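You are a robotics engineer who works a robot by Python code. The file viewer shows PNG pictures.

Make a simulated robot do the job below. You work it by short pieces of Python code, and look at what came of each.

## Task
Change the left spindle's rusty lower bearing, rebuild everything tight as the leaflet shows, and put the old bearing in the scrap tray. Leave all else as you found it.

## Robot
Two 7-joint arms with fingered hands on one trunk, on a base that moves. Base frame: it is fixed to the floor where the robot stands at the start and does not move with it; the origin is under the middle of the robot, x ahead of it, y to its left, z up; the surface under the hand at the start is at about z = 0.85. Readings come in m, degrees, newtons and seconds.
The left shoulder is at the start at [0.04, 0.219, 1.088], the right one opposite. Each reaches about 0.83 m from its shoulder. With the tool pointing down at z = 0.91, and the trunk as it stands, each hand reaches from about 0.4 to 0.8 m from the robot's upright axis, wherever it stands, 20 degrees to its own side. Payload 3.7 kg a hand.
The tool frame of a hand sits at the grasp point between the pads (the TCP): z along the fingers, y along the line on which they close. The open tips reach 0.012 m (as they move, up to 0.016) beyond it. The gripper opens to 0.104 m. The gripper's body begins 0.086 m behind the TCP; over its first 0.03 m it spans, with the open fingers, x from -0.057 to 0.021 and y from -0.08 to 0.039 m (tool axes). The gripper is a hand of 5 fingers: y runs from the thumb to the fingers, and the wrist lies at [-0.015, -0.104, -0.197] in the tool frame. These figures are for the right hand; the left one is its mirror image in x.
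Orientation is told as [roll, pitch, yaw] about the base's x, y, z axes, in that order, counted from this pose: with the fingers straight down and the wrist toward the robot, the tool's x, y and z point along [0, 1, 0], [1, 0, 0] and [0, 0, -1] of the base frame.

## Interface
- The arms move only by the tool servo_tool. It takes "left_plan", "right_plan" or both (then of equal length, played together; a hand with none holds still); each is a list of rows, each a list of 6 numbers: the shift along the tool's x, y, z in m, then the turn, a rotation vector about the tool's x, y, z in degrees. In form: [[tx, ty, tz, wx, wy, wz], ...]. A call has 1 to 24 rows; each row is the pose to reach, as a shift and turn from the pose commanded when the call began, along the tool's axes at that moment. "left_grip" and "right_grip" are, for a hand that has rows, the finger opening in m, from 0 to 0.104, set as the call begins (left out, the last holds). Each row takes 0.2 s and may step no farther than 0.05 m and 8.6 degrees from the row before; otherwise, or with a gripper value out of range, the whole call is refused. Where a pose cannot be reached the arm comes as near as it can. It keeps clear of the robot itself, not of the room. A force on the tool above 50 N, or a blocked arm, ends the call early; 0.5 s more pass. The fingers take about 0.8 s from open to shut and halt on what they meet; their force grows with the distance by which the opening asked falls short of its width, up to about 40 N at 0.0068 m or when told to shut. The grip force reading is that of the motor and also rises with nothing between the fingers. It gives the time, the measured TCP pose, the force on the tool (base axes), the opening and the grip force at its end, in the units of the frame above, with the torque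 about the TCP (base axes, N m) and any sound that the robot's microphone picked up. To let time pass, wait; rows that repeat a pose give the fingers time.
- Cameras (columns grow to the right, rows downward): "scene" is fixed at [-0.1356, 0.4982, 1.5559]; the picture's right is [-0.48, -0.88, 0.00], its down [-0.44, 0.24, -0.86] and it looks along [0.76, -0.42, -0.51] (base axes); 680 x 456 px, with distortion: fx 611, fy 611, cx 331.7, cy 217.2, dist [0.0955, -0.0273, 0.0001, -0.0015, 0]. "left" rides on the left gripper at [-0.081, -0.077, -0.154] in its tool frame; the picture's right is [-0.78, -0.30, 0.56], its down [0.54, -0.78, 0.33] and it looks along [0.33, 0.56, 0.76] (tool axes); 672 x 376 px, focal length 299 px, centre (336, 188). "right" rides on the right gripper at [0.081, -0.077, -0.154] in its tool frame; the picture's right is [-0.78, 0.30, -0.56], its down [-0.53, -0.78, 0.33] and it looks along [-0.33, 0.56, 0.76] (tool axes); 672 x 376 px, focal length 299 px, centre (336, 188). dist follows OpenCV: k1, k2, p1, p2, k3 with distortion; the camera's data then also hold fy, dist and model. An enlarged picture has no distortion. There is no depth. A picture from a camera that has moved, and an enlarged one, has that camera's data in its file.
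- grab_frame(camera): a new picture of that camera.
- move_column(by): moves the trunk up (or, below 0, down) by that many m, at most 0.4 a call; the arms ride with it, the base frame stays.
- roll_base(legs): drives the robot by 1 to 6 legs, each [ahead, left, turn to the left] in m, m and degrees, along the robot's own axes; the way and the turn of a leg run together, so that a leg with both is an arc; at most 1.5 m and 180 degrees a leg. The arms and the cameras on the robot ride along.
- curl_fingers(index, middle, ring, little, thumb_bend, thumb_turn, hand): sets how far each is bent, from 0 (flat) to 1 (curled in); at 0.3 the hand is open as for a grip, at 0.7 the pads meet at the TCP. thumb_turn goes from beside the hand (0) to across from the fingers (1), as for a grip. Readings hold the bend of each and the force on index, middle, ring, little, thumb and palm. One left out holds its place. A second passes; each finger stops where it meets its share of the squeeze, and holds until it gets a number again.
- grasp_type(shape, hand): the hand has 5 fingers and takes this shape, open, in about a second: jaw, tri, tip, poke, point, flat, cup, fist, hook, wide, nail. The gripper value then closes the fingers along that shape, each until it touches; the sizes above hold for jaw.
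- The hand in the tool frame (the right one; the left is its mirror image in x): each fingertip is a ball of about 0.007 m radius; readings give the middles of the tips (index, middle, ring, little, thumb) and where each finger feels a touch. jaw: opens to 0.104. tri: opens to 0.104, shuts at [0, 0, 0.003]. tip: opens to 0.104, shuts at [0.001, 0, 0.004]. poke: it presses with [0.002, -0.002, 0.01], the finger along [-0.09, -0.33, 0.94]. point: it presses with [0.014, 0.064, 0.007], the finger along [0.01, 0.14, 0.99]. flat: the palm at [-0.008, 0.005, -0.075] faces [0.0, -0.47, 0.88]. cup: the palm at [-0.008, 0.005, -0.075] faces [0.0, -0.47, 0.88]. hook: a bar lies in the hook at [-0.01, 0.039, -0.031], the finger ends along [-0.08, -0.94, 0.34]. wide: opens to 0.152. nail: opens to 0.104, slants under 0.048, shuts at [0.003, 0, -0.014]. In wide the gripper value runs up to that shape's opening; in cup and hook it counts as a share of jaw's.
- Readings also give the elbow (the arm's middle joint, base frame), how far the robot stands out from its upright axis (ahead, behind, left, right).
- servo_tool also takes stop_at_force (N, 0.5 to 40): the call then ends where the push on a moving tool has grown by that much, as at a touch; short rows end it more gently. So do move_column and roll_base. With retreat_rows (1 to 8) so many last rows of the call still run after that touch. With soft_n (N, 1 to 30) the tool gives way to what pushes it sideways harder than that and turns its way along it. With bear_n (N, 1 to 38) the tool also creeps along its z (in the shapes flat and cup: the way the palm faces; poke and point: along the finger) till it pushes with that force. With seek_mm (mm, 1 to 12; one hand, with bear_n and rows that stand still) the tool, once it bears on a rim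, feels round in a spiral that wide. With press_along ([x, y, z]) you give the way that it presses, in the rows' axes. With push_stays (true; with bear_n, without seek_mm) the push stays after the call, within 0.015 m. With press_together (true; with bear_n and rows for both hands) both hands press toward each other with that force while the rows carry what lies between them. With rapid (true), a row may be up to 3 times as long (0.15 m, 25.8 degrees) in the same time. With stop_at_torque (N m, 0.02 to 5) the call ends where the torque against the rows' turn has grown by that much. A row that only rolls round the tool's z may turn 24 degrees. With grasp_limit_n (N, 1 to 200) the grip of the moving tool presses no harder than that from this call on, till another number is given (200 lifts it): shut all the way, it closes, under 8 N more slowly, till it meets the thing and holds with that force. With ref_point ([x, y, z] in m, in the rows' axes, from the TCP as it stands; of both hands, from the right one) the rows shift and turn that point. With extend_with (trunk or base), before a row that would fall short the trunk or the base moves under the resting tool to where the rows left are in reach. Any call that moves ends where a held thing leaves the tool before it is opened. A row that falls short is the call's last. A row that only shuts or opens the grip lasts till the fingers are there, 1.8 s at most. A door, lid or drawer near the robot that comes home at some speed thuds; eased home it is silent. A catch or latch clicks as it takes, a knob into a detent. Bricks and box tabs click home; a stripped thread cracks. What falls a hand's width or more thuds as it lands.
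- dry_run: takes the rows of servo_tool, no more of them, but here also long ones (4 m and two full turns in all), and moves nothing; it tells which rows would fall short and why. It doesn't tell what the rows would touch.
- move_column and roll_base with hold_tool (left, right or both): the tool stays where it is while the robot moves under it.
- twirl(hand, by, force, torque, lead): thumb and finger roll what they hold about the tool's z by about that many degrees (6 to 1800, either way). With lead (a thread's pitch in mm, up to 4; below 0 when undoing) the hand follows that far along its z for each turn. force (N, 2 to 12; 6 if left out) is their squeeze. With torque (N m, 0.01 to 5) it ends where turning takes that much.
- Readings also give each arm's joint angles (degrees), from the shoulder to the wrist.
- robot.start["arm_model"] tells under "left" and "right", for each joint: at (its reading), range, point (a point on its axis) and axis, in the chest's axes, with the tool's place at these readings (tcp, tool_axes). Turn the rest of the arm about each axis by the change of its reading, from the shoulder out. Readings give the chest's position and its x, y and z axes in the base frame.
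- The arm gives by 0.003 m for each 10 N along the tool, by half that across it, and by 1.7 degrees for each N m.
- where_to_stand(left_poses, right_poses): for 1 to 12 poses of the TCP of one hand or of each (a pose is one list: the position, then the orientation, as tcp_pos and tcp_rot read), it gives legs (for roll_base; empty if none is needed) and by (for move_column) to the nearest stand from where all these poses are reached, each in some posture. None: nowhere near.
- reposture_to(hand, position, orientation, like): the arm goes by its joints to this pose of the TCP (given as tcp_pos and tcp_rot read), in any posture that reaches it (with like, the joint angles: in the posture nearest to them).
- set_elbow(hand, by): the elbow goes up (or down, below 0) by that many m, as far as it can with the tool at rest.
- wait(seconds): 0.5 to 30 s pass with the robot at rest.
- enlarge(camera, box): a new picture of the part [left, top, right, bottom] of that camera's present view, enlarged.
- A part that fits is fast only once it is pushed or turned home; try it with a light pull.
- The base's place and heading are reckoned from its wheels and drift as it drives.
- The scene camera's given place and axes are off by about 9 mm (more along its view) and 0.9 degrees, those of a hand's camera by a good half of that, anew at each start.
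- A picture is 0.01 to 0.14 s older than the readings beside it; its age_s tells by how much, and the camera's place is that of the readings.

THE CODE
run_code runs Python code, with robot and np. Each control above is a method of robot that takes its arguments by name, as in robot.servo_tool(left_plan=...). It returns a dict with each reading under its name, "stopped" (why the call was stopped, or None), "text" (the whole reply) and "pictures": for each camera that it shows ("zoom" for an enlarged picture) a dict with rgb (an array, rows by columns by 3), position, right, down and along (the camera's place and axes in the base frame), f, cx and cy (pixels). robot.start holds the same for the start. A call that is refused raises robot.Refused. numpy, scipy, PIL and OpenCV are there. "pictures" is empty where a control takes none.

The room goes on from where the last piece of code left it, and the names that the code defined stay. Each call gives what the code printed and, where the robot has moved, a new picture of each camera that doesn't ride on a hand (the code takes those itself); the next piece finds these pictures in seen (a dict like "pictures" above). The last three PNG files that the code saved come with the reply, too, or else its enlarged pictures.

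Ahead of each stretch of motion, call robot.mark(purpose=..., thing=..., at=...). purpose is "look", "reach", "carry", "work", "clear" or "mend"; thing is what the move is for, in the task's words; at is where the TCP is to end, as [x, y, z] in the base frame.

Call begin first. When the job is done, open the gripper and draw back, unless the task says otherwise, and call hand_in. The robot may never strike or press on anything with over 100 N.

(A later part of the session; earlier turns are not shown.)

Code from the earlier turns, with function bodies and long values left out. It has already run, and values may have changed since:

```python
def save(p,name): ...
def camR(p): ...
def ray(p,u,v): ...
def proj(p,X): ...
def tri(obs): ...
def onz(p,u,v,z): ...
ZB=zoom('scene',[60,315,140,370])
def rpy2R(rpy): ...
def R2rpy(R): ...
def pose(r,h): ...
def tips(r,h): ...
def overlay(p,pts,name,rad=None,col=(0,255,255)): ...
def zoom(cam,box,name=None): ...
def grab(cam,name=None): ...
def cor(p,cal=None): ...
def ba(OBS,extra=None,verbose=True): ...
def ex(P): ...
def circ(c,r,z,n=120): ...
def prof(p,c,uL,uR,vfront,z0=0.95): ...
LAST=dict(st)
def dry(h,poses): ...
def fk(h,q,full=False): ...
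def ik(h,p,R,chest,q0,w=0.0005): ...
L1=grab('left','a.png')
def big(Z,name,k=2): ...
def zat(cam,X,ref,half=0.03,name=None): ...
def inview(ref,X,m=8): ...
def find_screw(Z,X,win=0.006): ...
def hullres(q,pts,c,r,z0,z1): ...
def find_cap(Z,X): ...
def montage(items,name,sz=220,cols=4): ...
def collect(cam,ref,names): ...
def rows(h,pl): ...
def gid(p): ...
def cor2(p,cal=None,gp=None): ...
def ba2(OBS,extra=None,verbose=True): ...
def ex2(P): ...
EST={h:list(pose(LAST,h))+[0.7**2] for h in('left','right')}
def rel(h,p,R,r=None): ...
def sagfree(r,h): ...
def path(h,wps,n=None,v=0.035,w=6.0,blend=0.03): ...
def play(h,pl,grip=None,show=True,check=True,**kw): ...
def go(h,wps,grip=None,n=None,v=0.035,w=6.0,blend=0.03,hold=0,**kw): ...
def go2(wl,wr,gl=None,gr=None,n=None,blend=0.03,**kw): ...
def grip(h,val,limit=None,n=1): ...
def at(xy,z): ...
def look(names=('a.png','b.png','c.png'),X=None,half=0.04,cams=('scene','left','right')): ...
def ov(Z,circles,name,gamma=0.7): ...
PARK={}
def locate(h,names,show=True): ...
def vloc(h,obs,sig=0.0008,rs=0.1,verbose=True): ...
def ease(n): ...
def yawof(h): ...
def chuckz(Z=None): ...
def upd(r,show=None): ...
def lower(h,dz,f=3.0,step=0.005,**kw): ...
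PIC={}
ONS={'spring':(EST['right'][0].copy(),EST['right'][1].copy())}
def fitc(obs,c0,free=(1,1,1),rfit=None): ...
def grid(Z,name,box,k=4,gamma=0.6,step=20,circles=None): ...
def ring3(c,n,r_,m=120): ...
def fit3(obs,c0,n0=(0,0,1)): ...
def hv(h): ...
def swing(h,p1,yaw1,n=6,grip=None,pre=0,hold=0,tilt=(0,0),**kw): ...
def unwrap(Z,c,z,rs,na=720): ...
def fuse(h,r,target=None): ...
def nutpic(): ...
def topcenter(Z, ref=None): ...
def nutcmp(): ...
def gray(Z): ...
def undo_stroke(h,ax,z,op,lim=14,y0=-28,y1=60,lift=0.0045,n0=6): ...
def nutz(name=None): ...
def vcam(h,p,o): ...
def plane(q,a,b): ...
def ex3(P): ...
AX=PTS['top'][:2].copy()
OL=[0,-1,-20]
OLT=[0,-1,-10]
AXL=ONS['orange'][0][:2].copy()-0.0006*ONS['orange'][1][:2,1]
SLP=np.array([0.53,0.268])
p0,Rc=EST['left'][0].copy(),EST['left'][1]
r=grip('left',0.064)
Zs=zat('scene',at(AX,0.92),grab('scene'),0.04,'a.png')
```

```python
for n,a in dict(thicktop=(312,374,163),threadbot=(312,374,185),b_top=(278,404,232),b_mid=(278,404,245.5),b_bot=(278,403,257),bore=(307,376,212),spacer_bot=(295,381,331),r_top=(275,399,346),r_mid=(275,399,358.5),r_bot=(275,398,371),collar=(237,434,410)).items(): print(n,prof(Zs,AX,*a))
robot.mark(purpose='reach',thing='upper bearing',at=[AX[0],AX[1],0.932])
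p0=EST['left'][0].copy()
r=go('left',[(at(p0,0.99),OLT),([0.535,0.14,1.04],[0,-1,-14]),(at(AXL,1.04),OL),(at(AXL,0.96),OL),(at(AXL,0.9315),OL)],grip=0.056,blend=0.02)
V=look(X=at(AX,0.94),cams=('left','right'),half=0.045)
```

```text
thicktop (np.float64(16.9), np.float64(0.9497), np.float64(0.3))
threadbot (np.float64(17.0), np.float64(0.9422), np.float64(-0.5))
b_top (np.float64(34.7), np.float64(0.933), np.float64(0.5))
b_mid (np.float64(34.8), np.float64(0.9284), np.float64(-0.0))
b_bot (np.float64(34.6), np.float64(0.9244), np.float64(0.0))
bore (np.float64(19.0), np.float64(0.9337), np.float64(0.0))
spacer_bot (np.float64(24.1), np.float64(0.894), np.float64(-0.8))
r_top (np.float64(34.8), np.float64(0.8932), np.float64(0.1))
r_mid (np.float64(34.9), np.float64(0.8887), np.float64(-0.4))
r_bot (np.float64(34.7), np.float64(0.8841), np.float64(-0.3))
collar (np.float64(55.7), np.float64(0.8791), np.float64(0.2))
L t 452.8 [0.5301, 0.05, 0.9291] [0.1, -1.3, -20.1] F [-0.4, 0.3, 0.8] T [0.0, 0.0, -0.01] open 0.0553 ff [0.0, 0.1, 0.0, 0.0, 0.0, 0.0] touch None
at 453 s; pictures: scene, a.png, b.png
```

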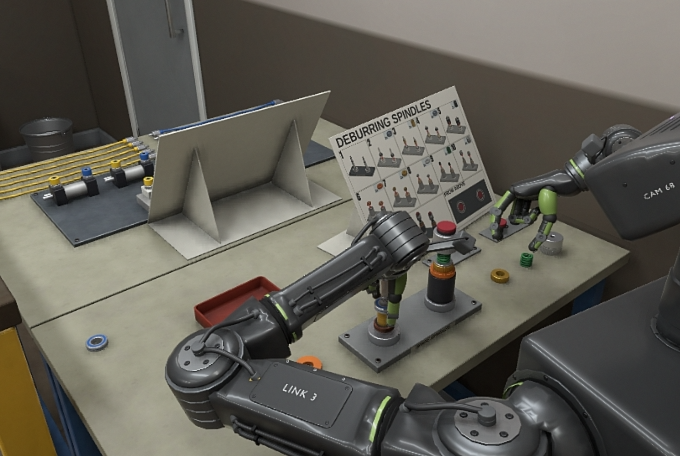

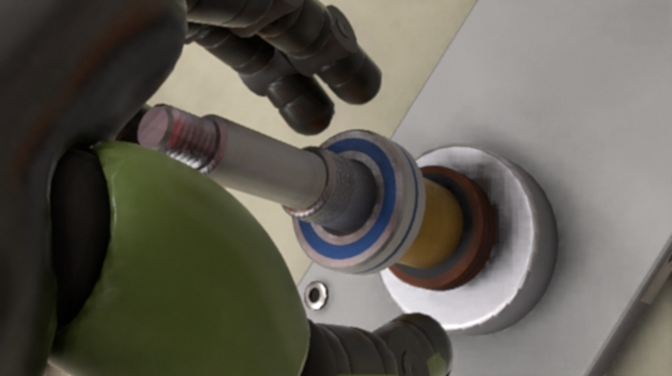

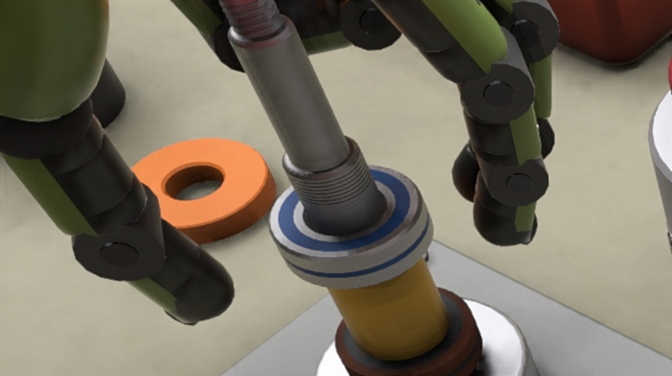

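```python
p0,Rc=EST['left'][0].copy(),EST['left'][1]
r=play('left',[(p0+[0.0003,0,0.003],Rc)],show=False)
r=grip('left',0.0,limit=10); print(r['left_fingertips'])
ONS['ub']=(EST['left'][0].copy(),EST['left'][1].copy()); PIC['ub_on']=zat('left',at(AX,0.94),grab('left'),0.045)
UBP=np.array([0.52,0.345])
robot.mark(purpose='carry',thing='upper bearing to the table',at=[UBP[0],UBP[1],0.861])
p0,Rc=EST['left'][0].copy(),EST['left'][1]
r=play('left',[(p0+[0,0,d],Rc) for d in(0.002,0.006,0.011,0.016,0.021,0.026,0.031)],stop_at_force=8)
V=look(X=at(AX,0.95),half=0.045,cams=('left','right'))
```

```text
L t 455.2 [0.5318, 0.0495, 0.9319] [0.0, -1.3, -20.1] F [0.75, -0.26, 0.09] T [-0.02, -0.01, 0.01] open 0.0278 ff [5.1, 3.9, 0.0, 0.0, 7.3, 0.0] touch [[-0.0068, 0.0156, 0.0046], [0.0076, 0.0168, 0.0046], None, None, [0.0005, -0.0162, 0.0029]]
  tips [-0.0095, 0.0203, 0.0042] [-0.0003, -0.0223, 0.0031]
[[-0.0095, 0.0203, 0.0042], [0.0094, 0.0209, 0.0043], [0.0249, -0.0066, -0.0594], [0.0361, -0.0083, -0.0657], [-0.0003, -0.0223, 0.0031]]
L t 457.1 [0.5302, 0.0492, 0.9636] [0.1, -1.3, -20.1] F [-0.2, -0.5, -1.4] T [0.0, 0.01, -0.04] open 0.0277 ff [4.3, 2.9, 0.1, 0.0, 6.2, 0.0] touch [[-0.0071, 0.0144, 0.0046], [0.0052, 0.0162, 0.0042], None, None, [0.0002, -0.018, 0.003]]
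at 457 s; pictures: scene, a.png, b.png
```

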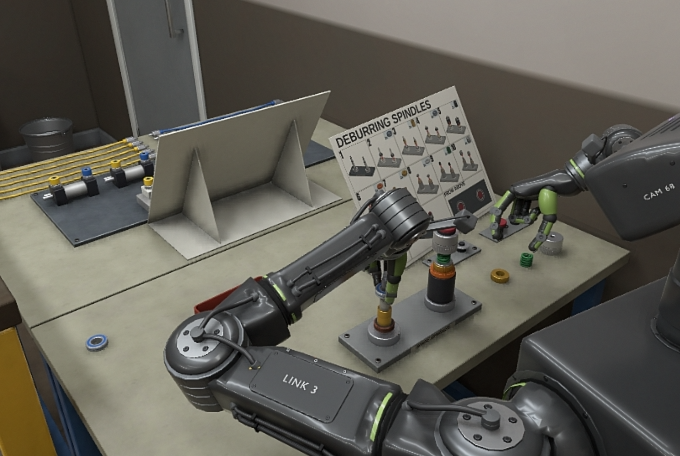

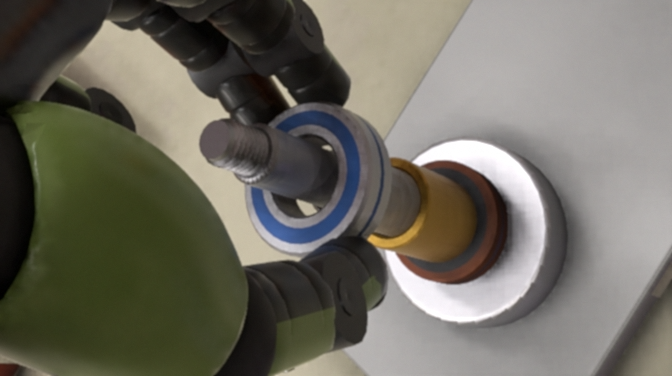

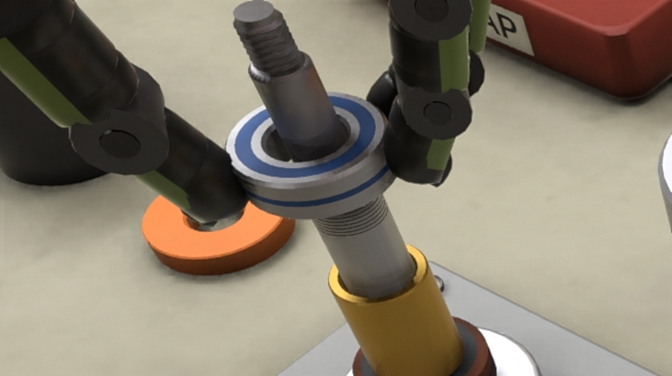

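```python
p0,Rc=EST['left'][0].copy(),EST['left'][1]; p1=p0+0.0008*Rc[:,1]; OLU=[0,-1,0]
r=go('left',[(at(p1,0.985),OL),(at(p1,1.035),OL),([0.526,0.22,1.02],[0,-1,-8]),(at(UBP,0.96),OLU),(at(UBP,0.875),OLU)],blend=0.02,v=0.03)
r=lower('left',0.02,2.0,step=0.004)
robot.mark(purpose='clear',thing='upper bearing',at=[UBP[0],UBP[1],0.95])
r=grip('left',0.05)
PARK['ub']=(EST['left'][0].copy(),EST['left'][1].copy()); PIC['ub']=zat('left',at(UBP,0.86),grab('left'),0.04,'a.png')
```

```text
L t 462.2 [0.519, 0.3465, 0.8731] [-0.2, -0.8, 0.1] F [0.5, 0.0, -0.1] T [0.01, -0.01, -0.01] open 0.0278 ff [4.2, 2.9, 0.0, 0.0, 6.2, 0.0] touch [[-0.0076, 0.0152, 0.0041], [0.0047, 0.0157, 0.004], None, None, [-0.0004, -0.0171, 0.0026]]
L t 463.6 [0.5189, 0.3453, 0.8628] [-0.2, -0.6, 0.1] F [0.2, -0.6, -0.5] T [-0.01, 0.01, -0.03] open 0.0268 ff [4.2, 3.6, 0.1, 0.0, 7.5, 0.0] touch [[-0.0074, 0.0146, 0.0046], [0.0058, 0.0171, 0.0041], None, None, [0.0003, -0.0178, 0.0034]]
STOPPED: stopped in row 5 (left hand): the force on the tool changed by as much as was asked; the commanded pose now lies on the row's line, as far along as th
L t 465.1 [0.5188, 0.3455, 0.8626] [-0.1, -0.8, 0.1] F [0.08, -0.19, -0.08] T [0.02, 0.01, -0.01] open 0.0499 ff [0.0, 0.1, 0.1, 0.1, 0.0, 0.1] touch None
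  tips [-0.0088, 0.0326, 0.0039] [0.0003, -0.0335, 0.0034]
at 465 s; pictures: scene, a.png
```

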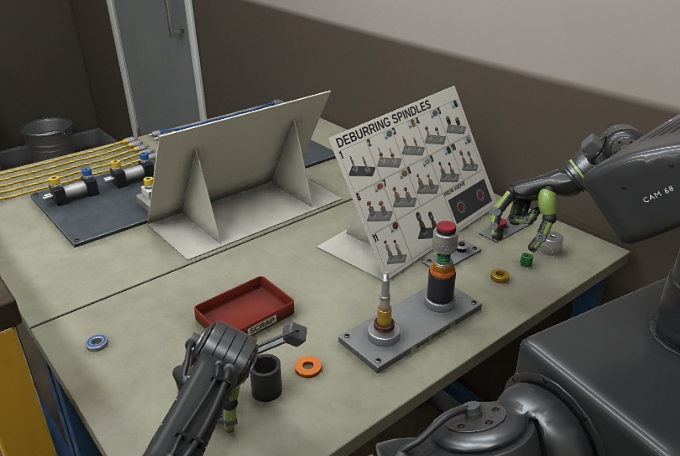

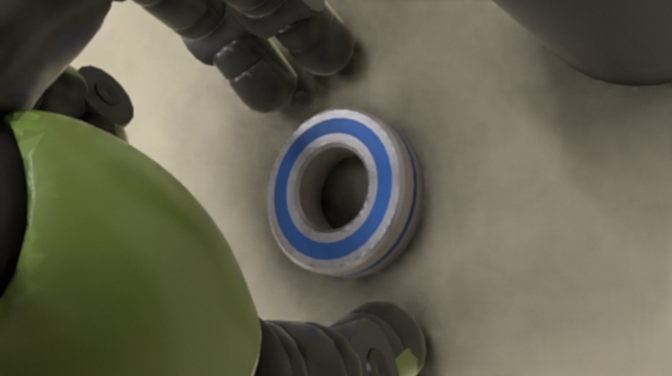

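```python
robot.mark(purpose='reach',thing='brass spacer',at=[AX[0],AX[1],0.918])
OTL=[-30,-1,-20]
p0=EST['left'][0].copy()
r=go('left',[(at(p0,0.95),OLU),([0.526,0.20,1.03],[-15,-1,-10]),(at(AXL,1.03),OTL)],blend=0.03)
r=upd(robot.grasp_type(shape='tip',hand='left'),'left'); print(r['left_fingertips'],r['left_joint angles'])
r=go('left',[(at(AXL,0.96),OTL)],grip=0.046,v=0.018); print(r['left_fingertips'])
V=look(X=at(AX,0.955),half=0.05)
```

```text
L t 469.4 [0.5317, 0.0486, 1.0306] [-30.2, -1.0, -20.1] F [-0.3, -0.8, 0.0] T [0.0, 0.01, -0.02] open 0.0499 ff [0.0, 0.1, 0.0, 0.0, 0.0, 0.0] touch None
L t 470.3 [0.5317, 0.0487, 1.0307] [-30.2, -1.0, -20.0] F [-0.2, 0.7, 0.5] T [-0.01, -0.02, 0.0] open 0.0908 ff [0.1, 0.0, 0.0, 0.0, 0.0, 0.0] touch None
[[0.0002, 0.058, 0.0017], [0.0089, -0.0036, -0.043], [0.0247, -0.0069, -0.0551], [0.0365, -0.0082, -0.0625], [-0.0002, -0.0595, 0.0018]] [79.3, 44.1, -56.1, 114.8, 81.6, -71.5, 58.4]
L t 472.1 [0.531, 0.0486, 0.9594] [-30.2, -1.0, -20.1] F [-0.3, -1.3, -1.0] T [0.0, 0.01, -0.02] open 0.0441 ff [0.0, 0.0, 0.1, 0.0, 0.0, 0.0] touch None
[[0.0002, 0.03, 0.0045], [0.0096, -0.0044, -0.0476], [0.0247, -0.0069, -0.0551], [0.0365, -0.0082, -0.0625], [-0.0002, -0.0308, 0.0027]]
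at 472 s; pictures: scene, a.png, b.png, c.png
```

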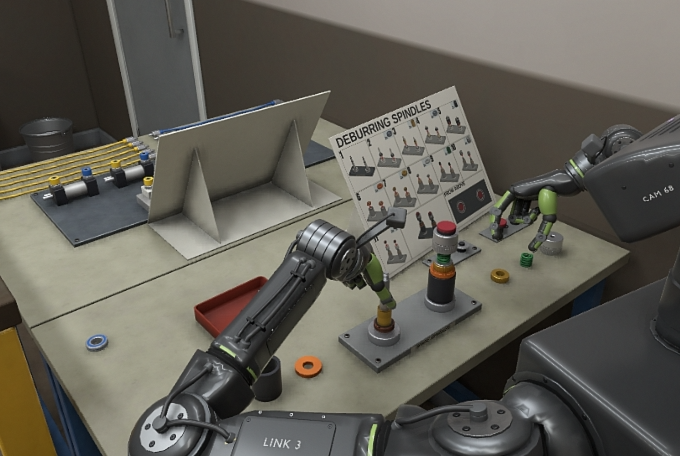

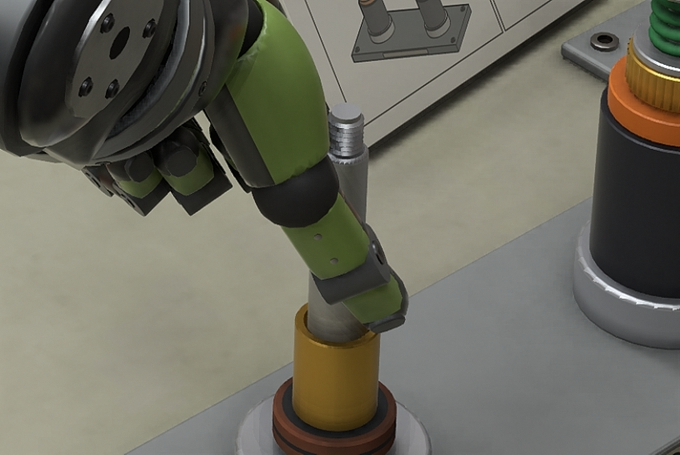

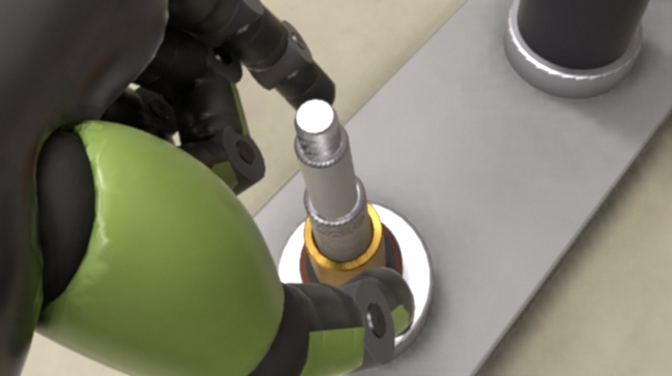

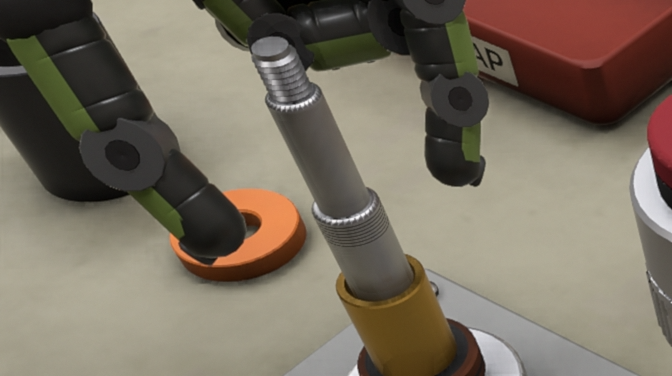

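```python
def relq(V,ref):
    """shift each camera so that it sees the reference point (3D) at the picked pixel"""
    Q={}
    for k,(uv,X) in ref.items():
        q=dict(cor2(V[k])); o,d=ray(q,*uv); e=(X-o)-d*((X-o)@d); q['position']=q['position']+e; Q[k]=q; print(k,'shift',np.round(e*1000,1))
    return Q
TOP=at(AX,0.9947)
Q=relq(V,dict(scene=((345.5,111),TOP),left=((315,116),TOP),right=((270,47),TOP)))
ix=tri([(Q['left'],311,90),(Q['right'],452,160)]); th=tri([(Q['left'],384,298),(Q['right'],211,226),(Q['scene'],385,305)]); print(ix,th)
fw,lf=hv('left'); m=(ix[0]+th[0])/2; print('mid',m,'fwd',(m-TOP)@fw,'left',(m-TOP)@lf,'idx left',(ix[0]-TOP)@lf,'th left',(th[0]-TOP)@lf)
print(tips(LAST,'left')[[0,4]],EST['left'][0])
```

```text
scene shift [-0.1  0.1 -0.1]
left shift [-0.7 -0.8 -0.2]
right shift [-0.4 -0.  -0.3]
(array([0.5601, 0.0347, 0.9561]), [0.0004, 0.0004]) (array([0.502 , 0.0552, 0.9546]), [0.0007, 0.0012, 0.0017])
mid [0.531  0.0449 0.9553] fwd -0.0009263512327489428 left -0.0033125069866016556 idx left -0.0030346132759104956 th left -0.0035904006972927852
[[0.5585 0.0363 0.9559]
 [0.5016 0.0577 0.9566]] [0.5313 0.0491 0.9599]
at 472 s; pictures: none, as the robot has not moved
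```

```python
p0=EST['left'][0].copy(); AXT=(p0+0.0031*lf+0.0005*fw)[:2]; print(AXT)
r=go('left',[(at(AXT,0.945),OTL),(at(AXT,0.9215),OTL)],v=0.014,blend=0.005)
V=look(X=at(AX,0.93),half=0.05,cams=('left',))
r=grip('left',0.0,limit=8); print(r['left_fingertips'])
V=look(X=at(AX,0.93),half=0.05,cams=('left','right'),names=('b.png','c.png'))
```

```text
[0.5328 0.0518]
L t 473.5 [0.5333, 0.0524, 0.9219] [-30.2, -1.0, -20.1] F [-0.7, 0.3, -0.5] T [-0.02, 0.02, -0.03] open 0.0445 ff [0.0, 0.1, 0.1, 0.1, 0.1, 0.0] touch None
L t 475.2 [0.5334, 0.0521, 0.9218] [-30.2, -1.0, -20.1] F [0.37, -0.15, 0.16] T [-0.01, -0.05, 0.01] open 0.0192 ff [7.9, 0.1, 0.1, 0.0, 7.2, 0.0] touch [[-0.0003, 0.0113, 0.0033], None, None, None, [-0.0014, -0.0119, 0.0027]]
  tips [0.0004, 0.0158, 0.0043] [0.0001, -0.0185, 0.0035]
[[0.0004, 0.0158, 0.0043], [0.0094, -0.0028, -0.0513], [0.0253, -0.0076, -0.06], [0.036, -0.0071, -0.0667], [0.0001, -0.0185, 0.0035]]
at 475 s; pictures: scene, a.png, b.png, c.png
```

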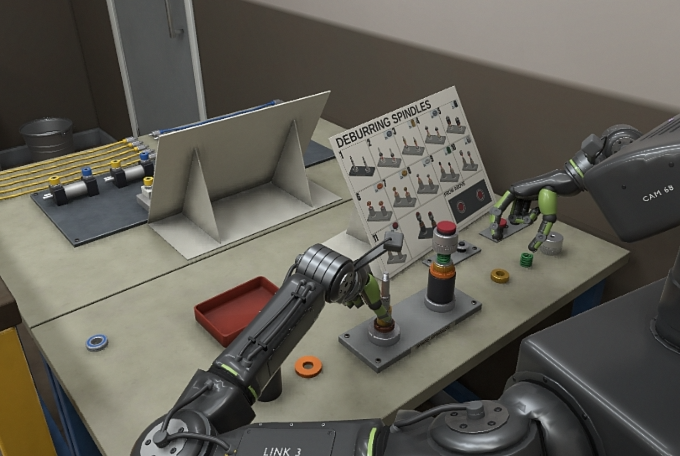

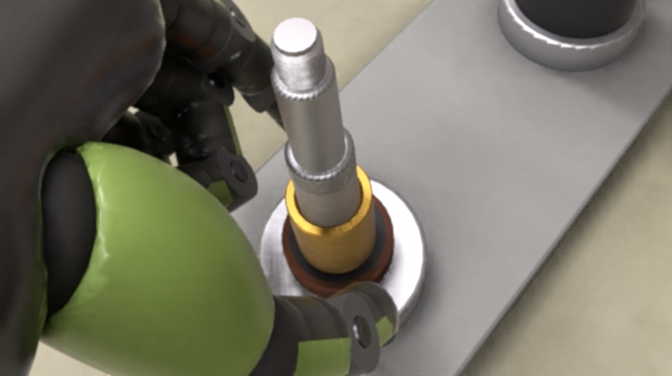

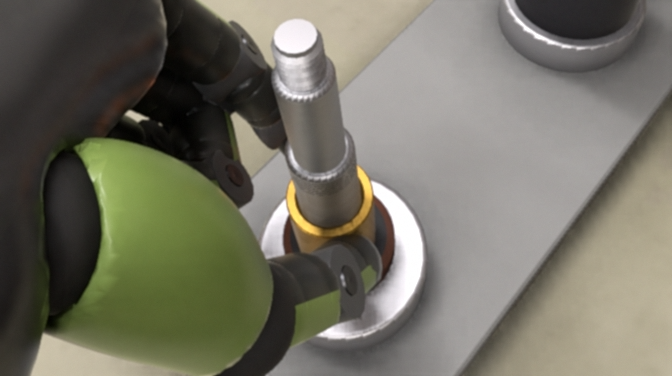

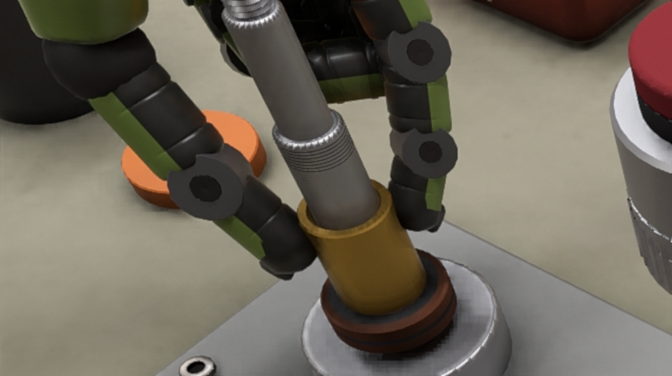

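```python
ONS['spacer']=(EST['left'][0].copy(),EST['left'][1].copy()); PIC['spacer_on']=V['left']
SPP=np.array([0.595,0.36])
robot.mark(purpose='carry',thing='brass spacer to the table',at=[SPP[0],SPP[1],0.878])
p0,Rc=EST['left'][0].copy(),EST['left'][1]
r=go('left',[(at(p0,0.985),Rc)],v=0.011)
V=look(X=at(AX,0.96),half=0.06,cams=('right',),names=('a.png',))
Z=zoom('scene',[0,250,150,456],'b.png')
big(L1,'c.png')
```

```text
L t 477.4 [0.5342, 0.0515, 0.9849] [-30.2, -1.0, -20.1] F [-0.5, -0.3, -0.2] T [-0.06, -0.02, 0.0] open 0.0196 ff [7.4, 0.0, 0.0, 0.1, 7.3, 0.0] touch [[0.0006, 0.0127, 0.0031], None, None, None, [-0.0012, -0.0121, 0.0032]]
at 477 s; pictures: scene, a.png, b.png, c.png
```

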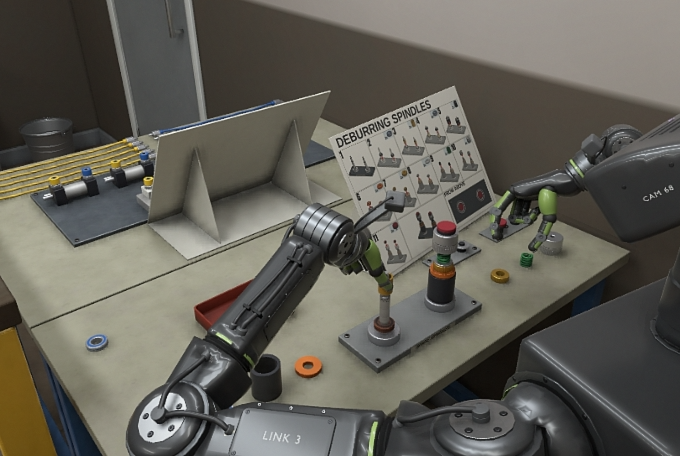

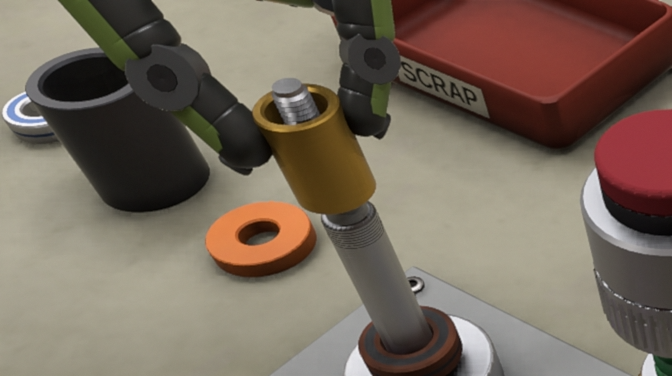

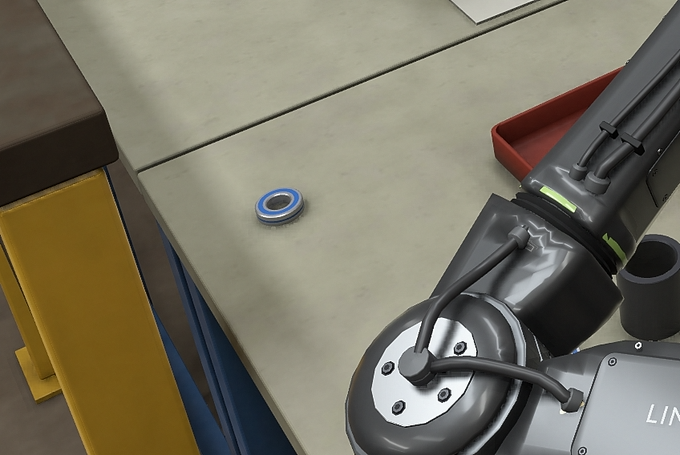

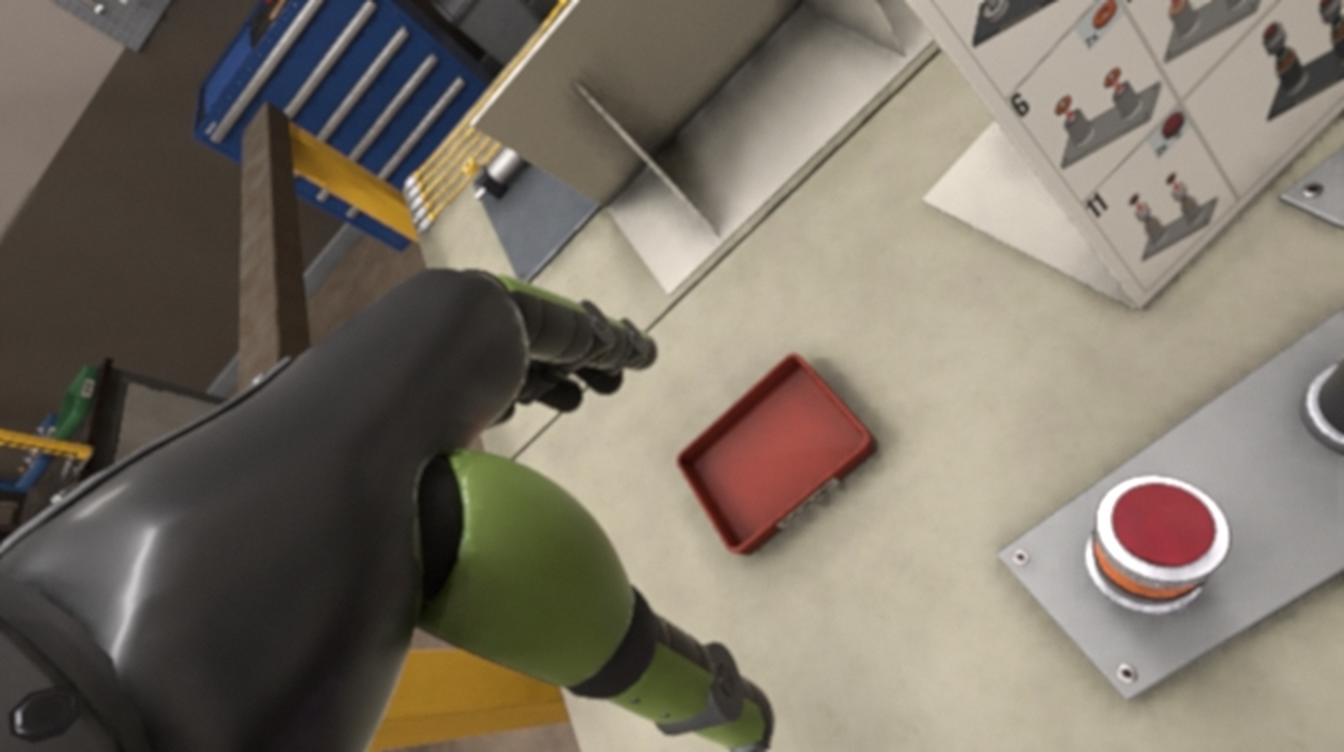

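```python
def hit(q,uv,n,o):
    o2,d=ray(q,*uv); return o2+d*((o-o2)@n)/(d@n)
qL=cor2(L1); qZ=cor2(Z)
n,o=plane(qL,(135,54),(139.5,178))
for uv in [(40,3),(70,55),(105,110)]: print('top edge',hit(qZ,uv,n,o))
A_=hit(qZ,(105,110),n,o); 
print('far corner',onz(qL,134.5,52,A_[2]),'left top edge',onz(qL,121,72,A_[2]),onz(qL,119,190,A_[2]))
n2,o2=plane(qL,(146.5,62),(153.5,170)); print('bottom corner',hit(qZ,(118,160),n2,o2))
print('near end other corner',onz(qZ,0,150,A_[2]))
n3,o3=plane(qL,(212,325),(262,327)); n4,o4=plane(qL,(190,374),(282,358))
for uv in [(103,170),(150,310),(195,450)]: print('post',hit(qZ,uv,n3,o3),hit(qZ,uv,n4,o4))
for uv in [(137,172),(300,452)]: print('table edge',onz(qZ,*uv,0.85))
print('bearing',onz(qZ,279.5,202,0.86))
ch=np.array([0.0825,0,1.087])
for p,o_ in [([0.595,0.36,0.878],[-30,-1,-10]),([0.595,0.36,0.878],[-30,-1,20]),([.773,.474,.862],[-30,-1,20]),([.773,.474,.862],[-30,-1,40]),([.773,.474,.862],[-30,-1,60]),([.773,.474,.95],[-30,-1,50]),([.715,.21,.865],[-30,-1,10])]:
    x,e1,e2=ik('left',np.array(p),rpy2R(o_),ch,np.array(LAST['left_joint angles']),w=0.002); pts=fk('left',x,True)[2]+ch
    print(p,o_,np.round(x),round(e1,1),'elbow',np.round(pts[3],2),'j6',np.round(pts[5],2),'j7',np.round(pts[6],2))
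```

```text
top edge [0.775  0.584  1.0762]
top edge [0.6992 0.5718 1.0762]
top edge [0.6259 0.5586 1.0771]
far corner [1.6773 0.7292 1.0771] left top edge [1.6483 0.8112 1.0771] [1.0365 0.7068 1.0771]
bottom corner [0.6153 0.5596 1.0479]
near end other corner [0.6155 0.6139 1.0771]
post [0.6841 0.5737 0.9966] [0.6065 0.568  1.0501]
post [0.6785 0.5733 0.8788] [0.6088 0.5683 0.9372]
post [0.6726 0.5742 0.7456] [0.6118 0.5697 0.8071]
table edge [0.8801 0.5654 0.85  ]
table edge [0.5346 0.509  0.85  ]
bearing [0.7723 0.4734 0.86  ]
[0.595, 0.36, 0.878] [-30, -1, -10] [ 50.  71. -47.  86. 107. -56.   1.] 0.0 elbow [0.22 0.52 1.02] j6 [0.51 0.49 1.04] j7 [0.54 0.46 1.  ]
[0.595, 0.36, 0.878] [-30, -1, 20] [ 59.  81. -64. 106.  71. -40.  60.] 0.0 elbow [0.18 0.53 1.06] j6 [0.46 0.43 1.04] j7 [0.5  0.42 1.  ]
[0.773, 0.474, 0.862] [-30, -1, 20] [ 77.  37. -47.  15.  88. -54.  -8.] 0.2 elbow [0.38 0.4  1.04] j6 [0.63 0.54 1.02] j7 [0.67 0.53 0.99]
[0.773, 0.474, 0.862] [-30, -1, 40] [ 69.  50. -59.  49.  68. -45.  47.] 0.0 elbow [0.33 0.45 1.02] j6 [0.62 0.49 1.02] j7 [0.66 0.5  0.99]
[0.773, 0.474, 0.862] [-30, -1, 60] [ 67.  48. -57.  59.  41. -55.  83.] 0.0 elbow [0.33 0.45 1.01] j6 [0.62 0.44 1.02] j7 [0.66 0.46 0.99]
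[0.773, 0.474, 0.95] [-30, -1, 50] [ 78.  51. -61.  57.  56. -58.  65.] 0.0 elbow [0.33 0.46 1.05] j6 [0.62 0.46 1.11] j7 [0.66 0.48 1.07]
[0.715, 0.21, 0.865] [-30, -1, 10] [ 64.  47. -61.  84.  64. -51.  54.] 0.0 elbow [0.33 0.44 1.  ] j6 [0.59 0.3  1.03] j7 [0.63 0.29 0.99]
at 477 s; pictures: none, as the robot has not moved
```

```python
SPP=np.array([0.595,0.345]); OSP=[-30,-1,12]
robot.mark(purpose='carry',thing='brass spacer to the table',at=[SPP[0],SPP[1],0.878])
p0,Rc=EST['left'][0].copy(),EST['left'][1]
r=go('left',[(at(p0,1.045),Rc),([0.57,0.22,1.02],[-30,-1,0]),(at(SPP,0.96),OSP),(at(SPP,0.892),OSP)],blend=0.012,v=0.028)
r=lower('left',0.02,2.0,step=0.004)
V=look(X=at(SPP,0.87),cams=('left','right'),half=0.04)
```

```text
L t 482.3 [0.5945, 0.3449, 0.8923] [-29.8, -1.2, 12.3] F [-0.5, -0.2, 0.2] T [-0.01, 0.03, 0.0] open 0.0197 ff [7.4, 0.0, 0.0, 0.0, 7.4, 0.1] touch [[0.0005, 0.012, 0.0034], None, None, None, [0.0, -0.0126, 0.0032]]
L t 484.1 [0.593, 0.3451, 0.8762] [-29.8, -1.2, 12.3] F [0.4, 0.1, -0.3] T [-0.02, 0.03, 0.02] open 0.0198 ff [7.7, 0.0, 0.1, 0.0, 7.8, 0.0] touch [[-0.0001, 0.0119, 0.0028], None, None, None, [-0.0011, -0.012, 0.0032]]
STOPPED: stopped in row 5 (left hand): the force on the tool changed by as much as was asked; the commanded pose now lies on the row's line, as far along as th
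at 484 s; pictures: scene, a.png, b.png
```

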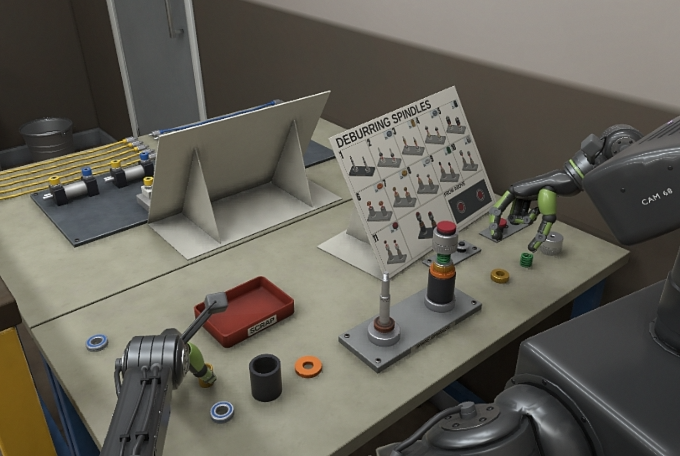

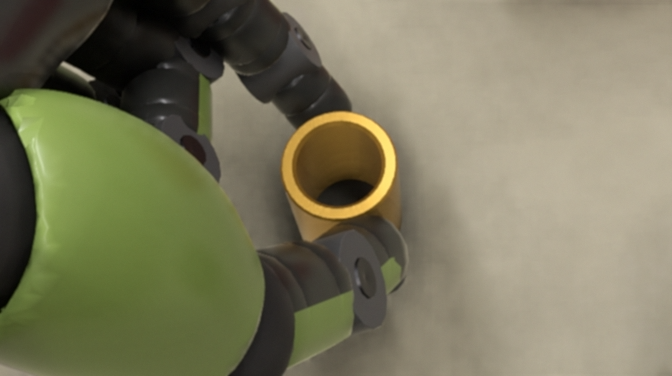

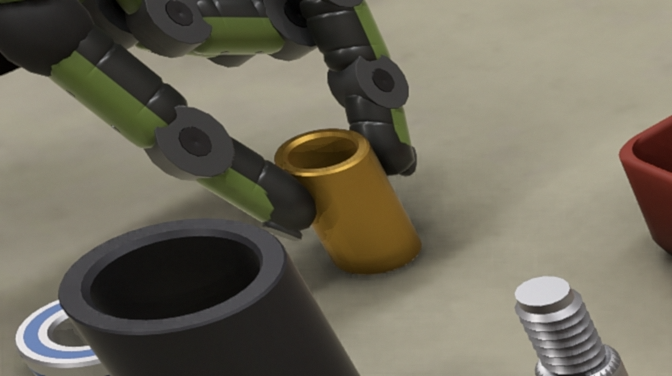

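```python
robot.mark(purpose='clear',thing='brass spacer',at=[SPP[0],SPP[1],0.95])
r=grip('left',0.046)
PARK['spacer']=(EST['left'][0].copy(),EST['left'][1].copy()); PIC['spacer']=zat('left',at(SPP,0.87),grab('left'),0.04,'c.png')
robot.mark(purpose='reach',thing='rusty lower bearing',at=[AXT[0],AXT[1],0.895])
p0=EST['left'][0].copy()
r=go('left',[(at(p0,0.96),OSP),([0.56,0.18,1.03],[-30,-1,-5]),(at(AXT,1.03),OTL),(at(AXT,0.96),OTL),(at(AXT,0.894),OTL)],grip=0.054,blend=0.018,v=0.03)
V=look(X=at(AX,0.90),cams=('left','right'),half=0.05)
```

```text
L t 485.6 [0.5931, 0.3451, 0.8764] [-29.8, -1.2, 12.3] F [-0.02, -0.07, 0.07] T [0.0, 0.01, -0.03] open 0.0459 ff [0.0, 0.0, 0.0, 0.0, 0.0, 0.0] touch None
  tips [-0.0007, 0.0297, 0.0039] [-0.0006, -0.0307, 0.0025]
L t 491.1 [0.5326, 0.0516, 0.8924] [-29.9, -0.8, -19.7] F [0.3, -0.6, -0.7] T [0.0, 0.0, 0.0] open 0.0529 ff [0.1, 0.0, 0.0, 0.0, 0.0, 0.0] touch None
at 491 s; pictures: scene, c.png, a.png, b.png
```

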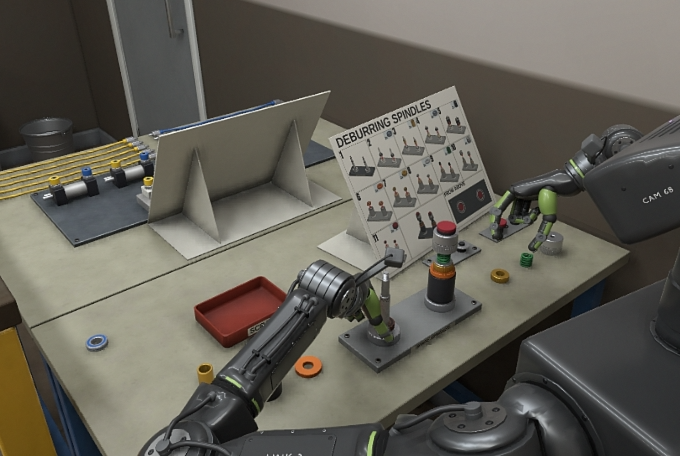

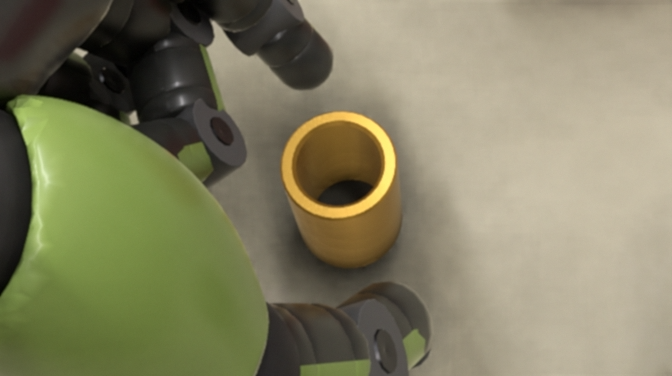

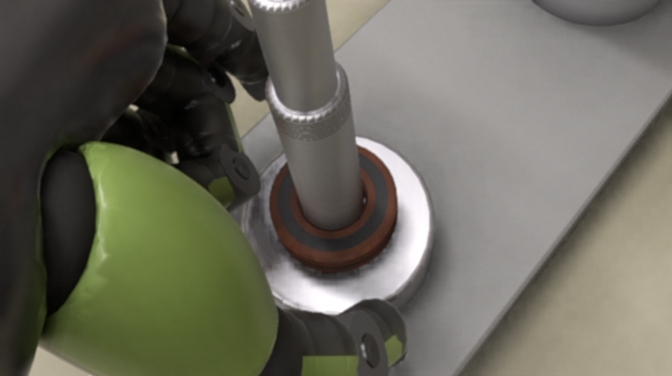

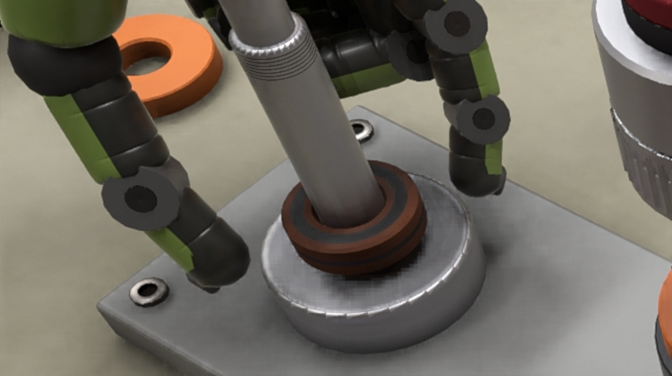

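```python
r=grip('left',0.0,limit=12); print(r['left_fingertips'])
ONS['lb']=(EST['left'][0].copy(),EST['left'][1].copy()); PIC['lb_on']=zat('left',at(AX,0.90),grab('left'),0.05,'c.png'); PIC['lb_on_r']=zat('right',at(AX,0.90),grab('right'),0.05)
robot.mark(purpose='carry',thing='rusty bearing to the scrap tray',at=[0.718,0.21,0.866])
p0,Rc=EST['left'][0].copy(),EST['left'][1]
r=play('left',[(p0+[0,0,d],Rc) for d in(0.002,0.006,0.011,0.016,0.021)],stop_at_force=10)
V=look(X=at(AX,0.91),half=0.05,cams=('left','right'))
```

```text
L t 493.0 [0.5323, 0.0516, 0.8923] [-29.9, -0.8, -19.7] F [0.63, -0.15, 0.09] T [-0.02, -0.04, 0.01] open 0.0317 ff [11.0, 0.0, 0.0, 0.0, 9.1, 0.0] touch [[0.0009, 0.0179, 0.0031], None, None, None, [-0.0008, -0.018, 0.0026]]
  tips [0.0, 0.0225, 0.003] [0.0007, -0.0225, 0.0027]
[[0.0, 0.0225, 0.003], [0.0086, -0.003, -0.0542], [0.0246, -0.0073, -0.0614], [0.0357, -0.0073, -0.0673], [0.0007, -0.0225, 0.0027]]
L t 494.6 [0.5332, 0.051, 0.9141] [-29.9, -0.8, -19.7] F [2.1, -1.0, -0.7] T [0.04, -0.02, 0.0] open 0.0309 ff [11.0, 0.0, 0.0, 0.1, 9.2, 0.1] touch [[0.0009, 0.0177, 0.0036], None, None, None, [-0.0013, -0.0166, 0.0031]]
at 495 s; pictures: scene, c.png, a.png, b.png
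```

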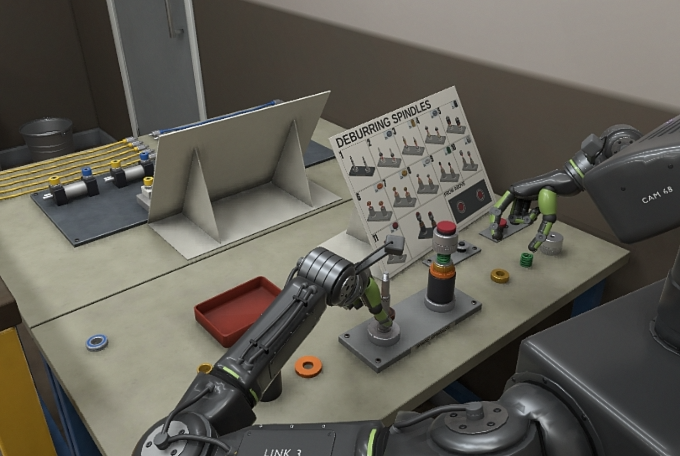

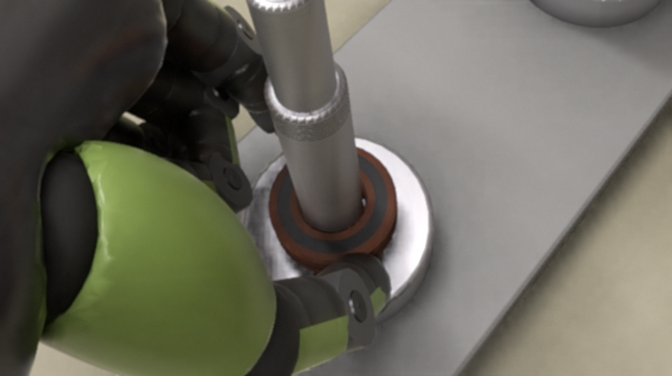

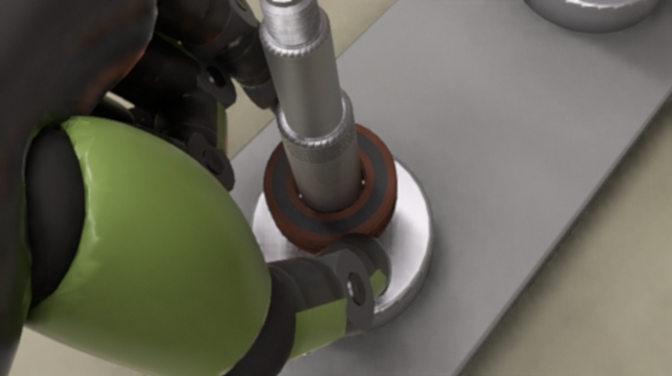

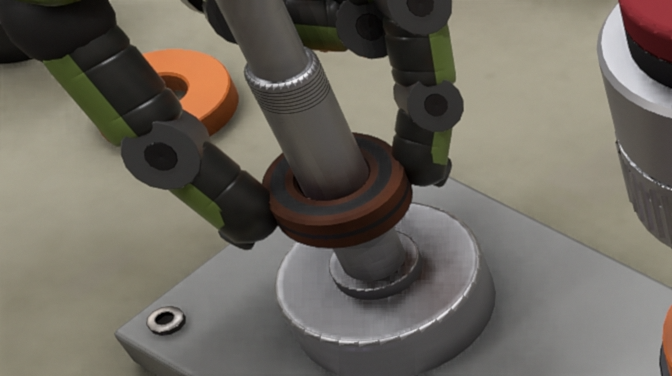

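```python
p0,Rc=EST['left'][0].copy(),EST['left'][1]; fw,lf=hv('left'); p1=p0+0.0008*fw
TR=np.array([0.723,0.212]); OTR=[-30,-1,11]
r=go('left',[(at(p1,0.965),Rc)],v=0.013,show=True)
r=go('left',[(at(p1,1.03),Rc),([0.66,0.16,1.01],[-30,-1,2]),(at(TR,0.95),OTR),(at(TR,0.895),OTR)],blend=0.012,v=0.028)
V=look(X=at(TR,0.87),half=0.08)
```

```text
L t 496.3 [0.5343, 0.0516, 0.9654] [-29.9, -0.8, -19.7] F [-0.3, -0.1, -0.7] T [-0.02, 0.03, 0.0] open 0.0308 ff [10.9, 0.0, 0.0, 0.0, 11.0, 0.0] touch [[-0.0008, 0.0167, 0.0028], None, None, None, [-0.0009, -0.0185, 0.0042]]
L t 500.4 [0.7231, 0.2119, 0.8931] [-30.0, -1.0, 10.8] F [-0.3, -0.3, 0.0] T [-0.01, -0.01, -0.02] open 0.0312 ff [10.5, 0.0, 0.0, 0.0, 10.5, 0.1] touch [[0.0, 0.0172, 0.0034], None, None, None, [-0.0023, -0.0179, 0.0031]]
at 500 s; pictures: scene, a.png, b.png, c.png
```

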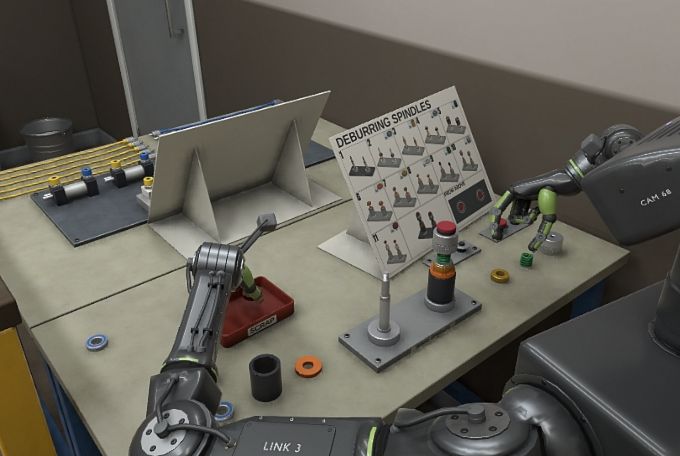

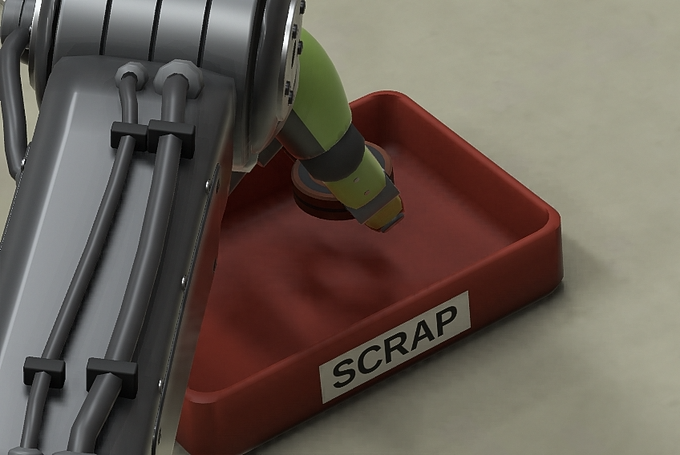

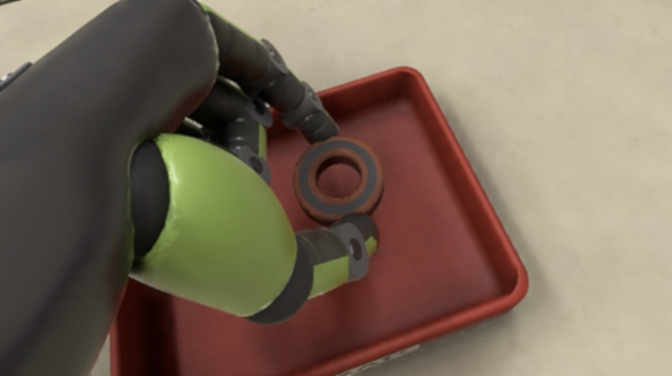

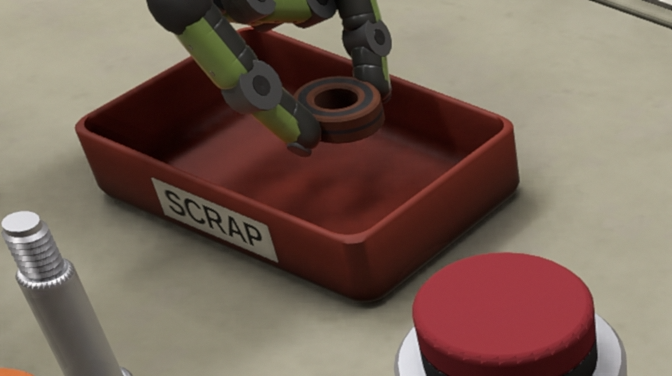

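```python
p0,Rc=EST['left'][0].copy(),EST['left'][1]; fw,lf=hv('left'); t=p0-0.003*fw
r=play('left',[(p0+(t-p0)*min(1,(i+1)/2)-[0,0,0.0047*(i+1)],Rc) for i in range(8)],stop_at_force=2.0)
EST['left'][0][:2]=0.8*t[:2]+0.2*EST['left'][0][:2]; EST['left'][1]=Rc
robot.mark(purpose='clear',thing='rusty bearing in the scrap tray',at=[t[0],t[1],0.93])
r=grip('left',0.045)
V=look(X=at(TR,0.87),half=0.06,cams=('left','right'))
NB=onz(cor2(ZB),312,213,0.860); print('new bearing',NB)
ONB=[-30,-1,70]
print(robot.dry_run(left_plan=rows('left',path('left',[(at(t,0.95),OTR),(at(NB,0.94),ONB),(at(NB,0.862),ONB)])))['text'])
```

```text
L t 502.4 [0.7209, 0.211, 0.866] [-29.9, -0.9, 10.8] F [-0.1, -0.6, 0.6] T [0.0, 0.02, 0.0] open 0.0313 ff [10.6, 0.0, 0.1, 0.1, 11.5, 0.0] touch [[-0.0001, 0.0168, 0.0031], None, None, None, [-0.0017, -0.019, 0.0039]]
STOPPED: stopped in row 8 (left hand): the force on the tool changed by as much as was asked; the commanded pose now lies on the row's line, as far along as th
L t 503.7 [0.7209, 0.2111, 0.8664] [-30.0, -1.0, 10.8] F [0.44, 0.06, 1.06] T [0.02, 0.06, -0.01] open 0.0464 ff [0.0, 0.1, 0.0, 0.1, 1.5, 0.0] touch [None, None, None, None, [0.0058, -0.0337, 0.0115]]
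  tips [0.001, 0.0295, 0.0039] [0.0003, -0.0321, 0.0033]
new bearing [0.7726 0.4739 0.86  ]
every row is in reach
left fingertips at the last pose, as now bent (base frame): [[0.784, 0.5, 0.859], [0.741, 0.48, 0.899], [0.722, 0.484, 0.899], [0.709, 0.487, 0.899], [0.763, 0.443, 0.859]]
at 504 s; pictures: scene, a.png, b.png
```

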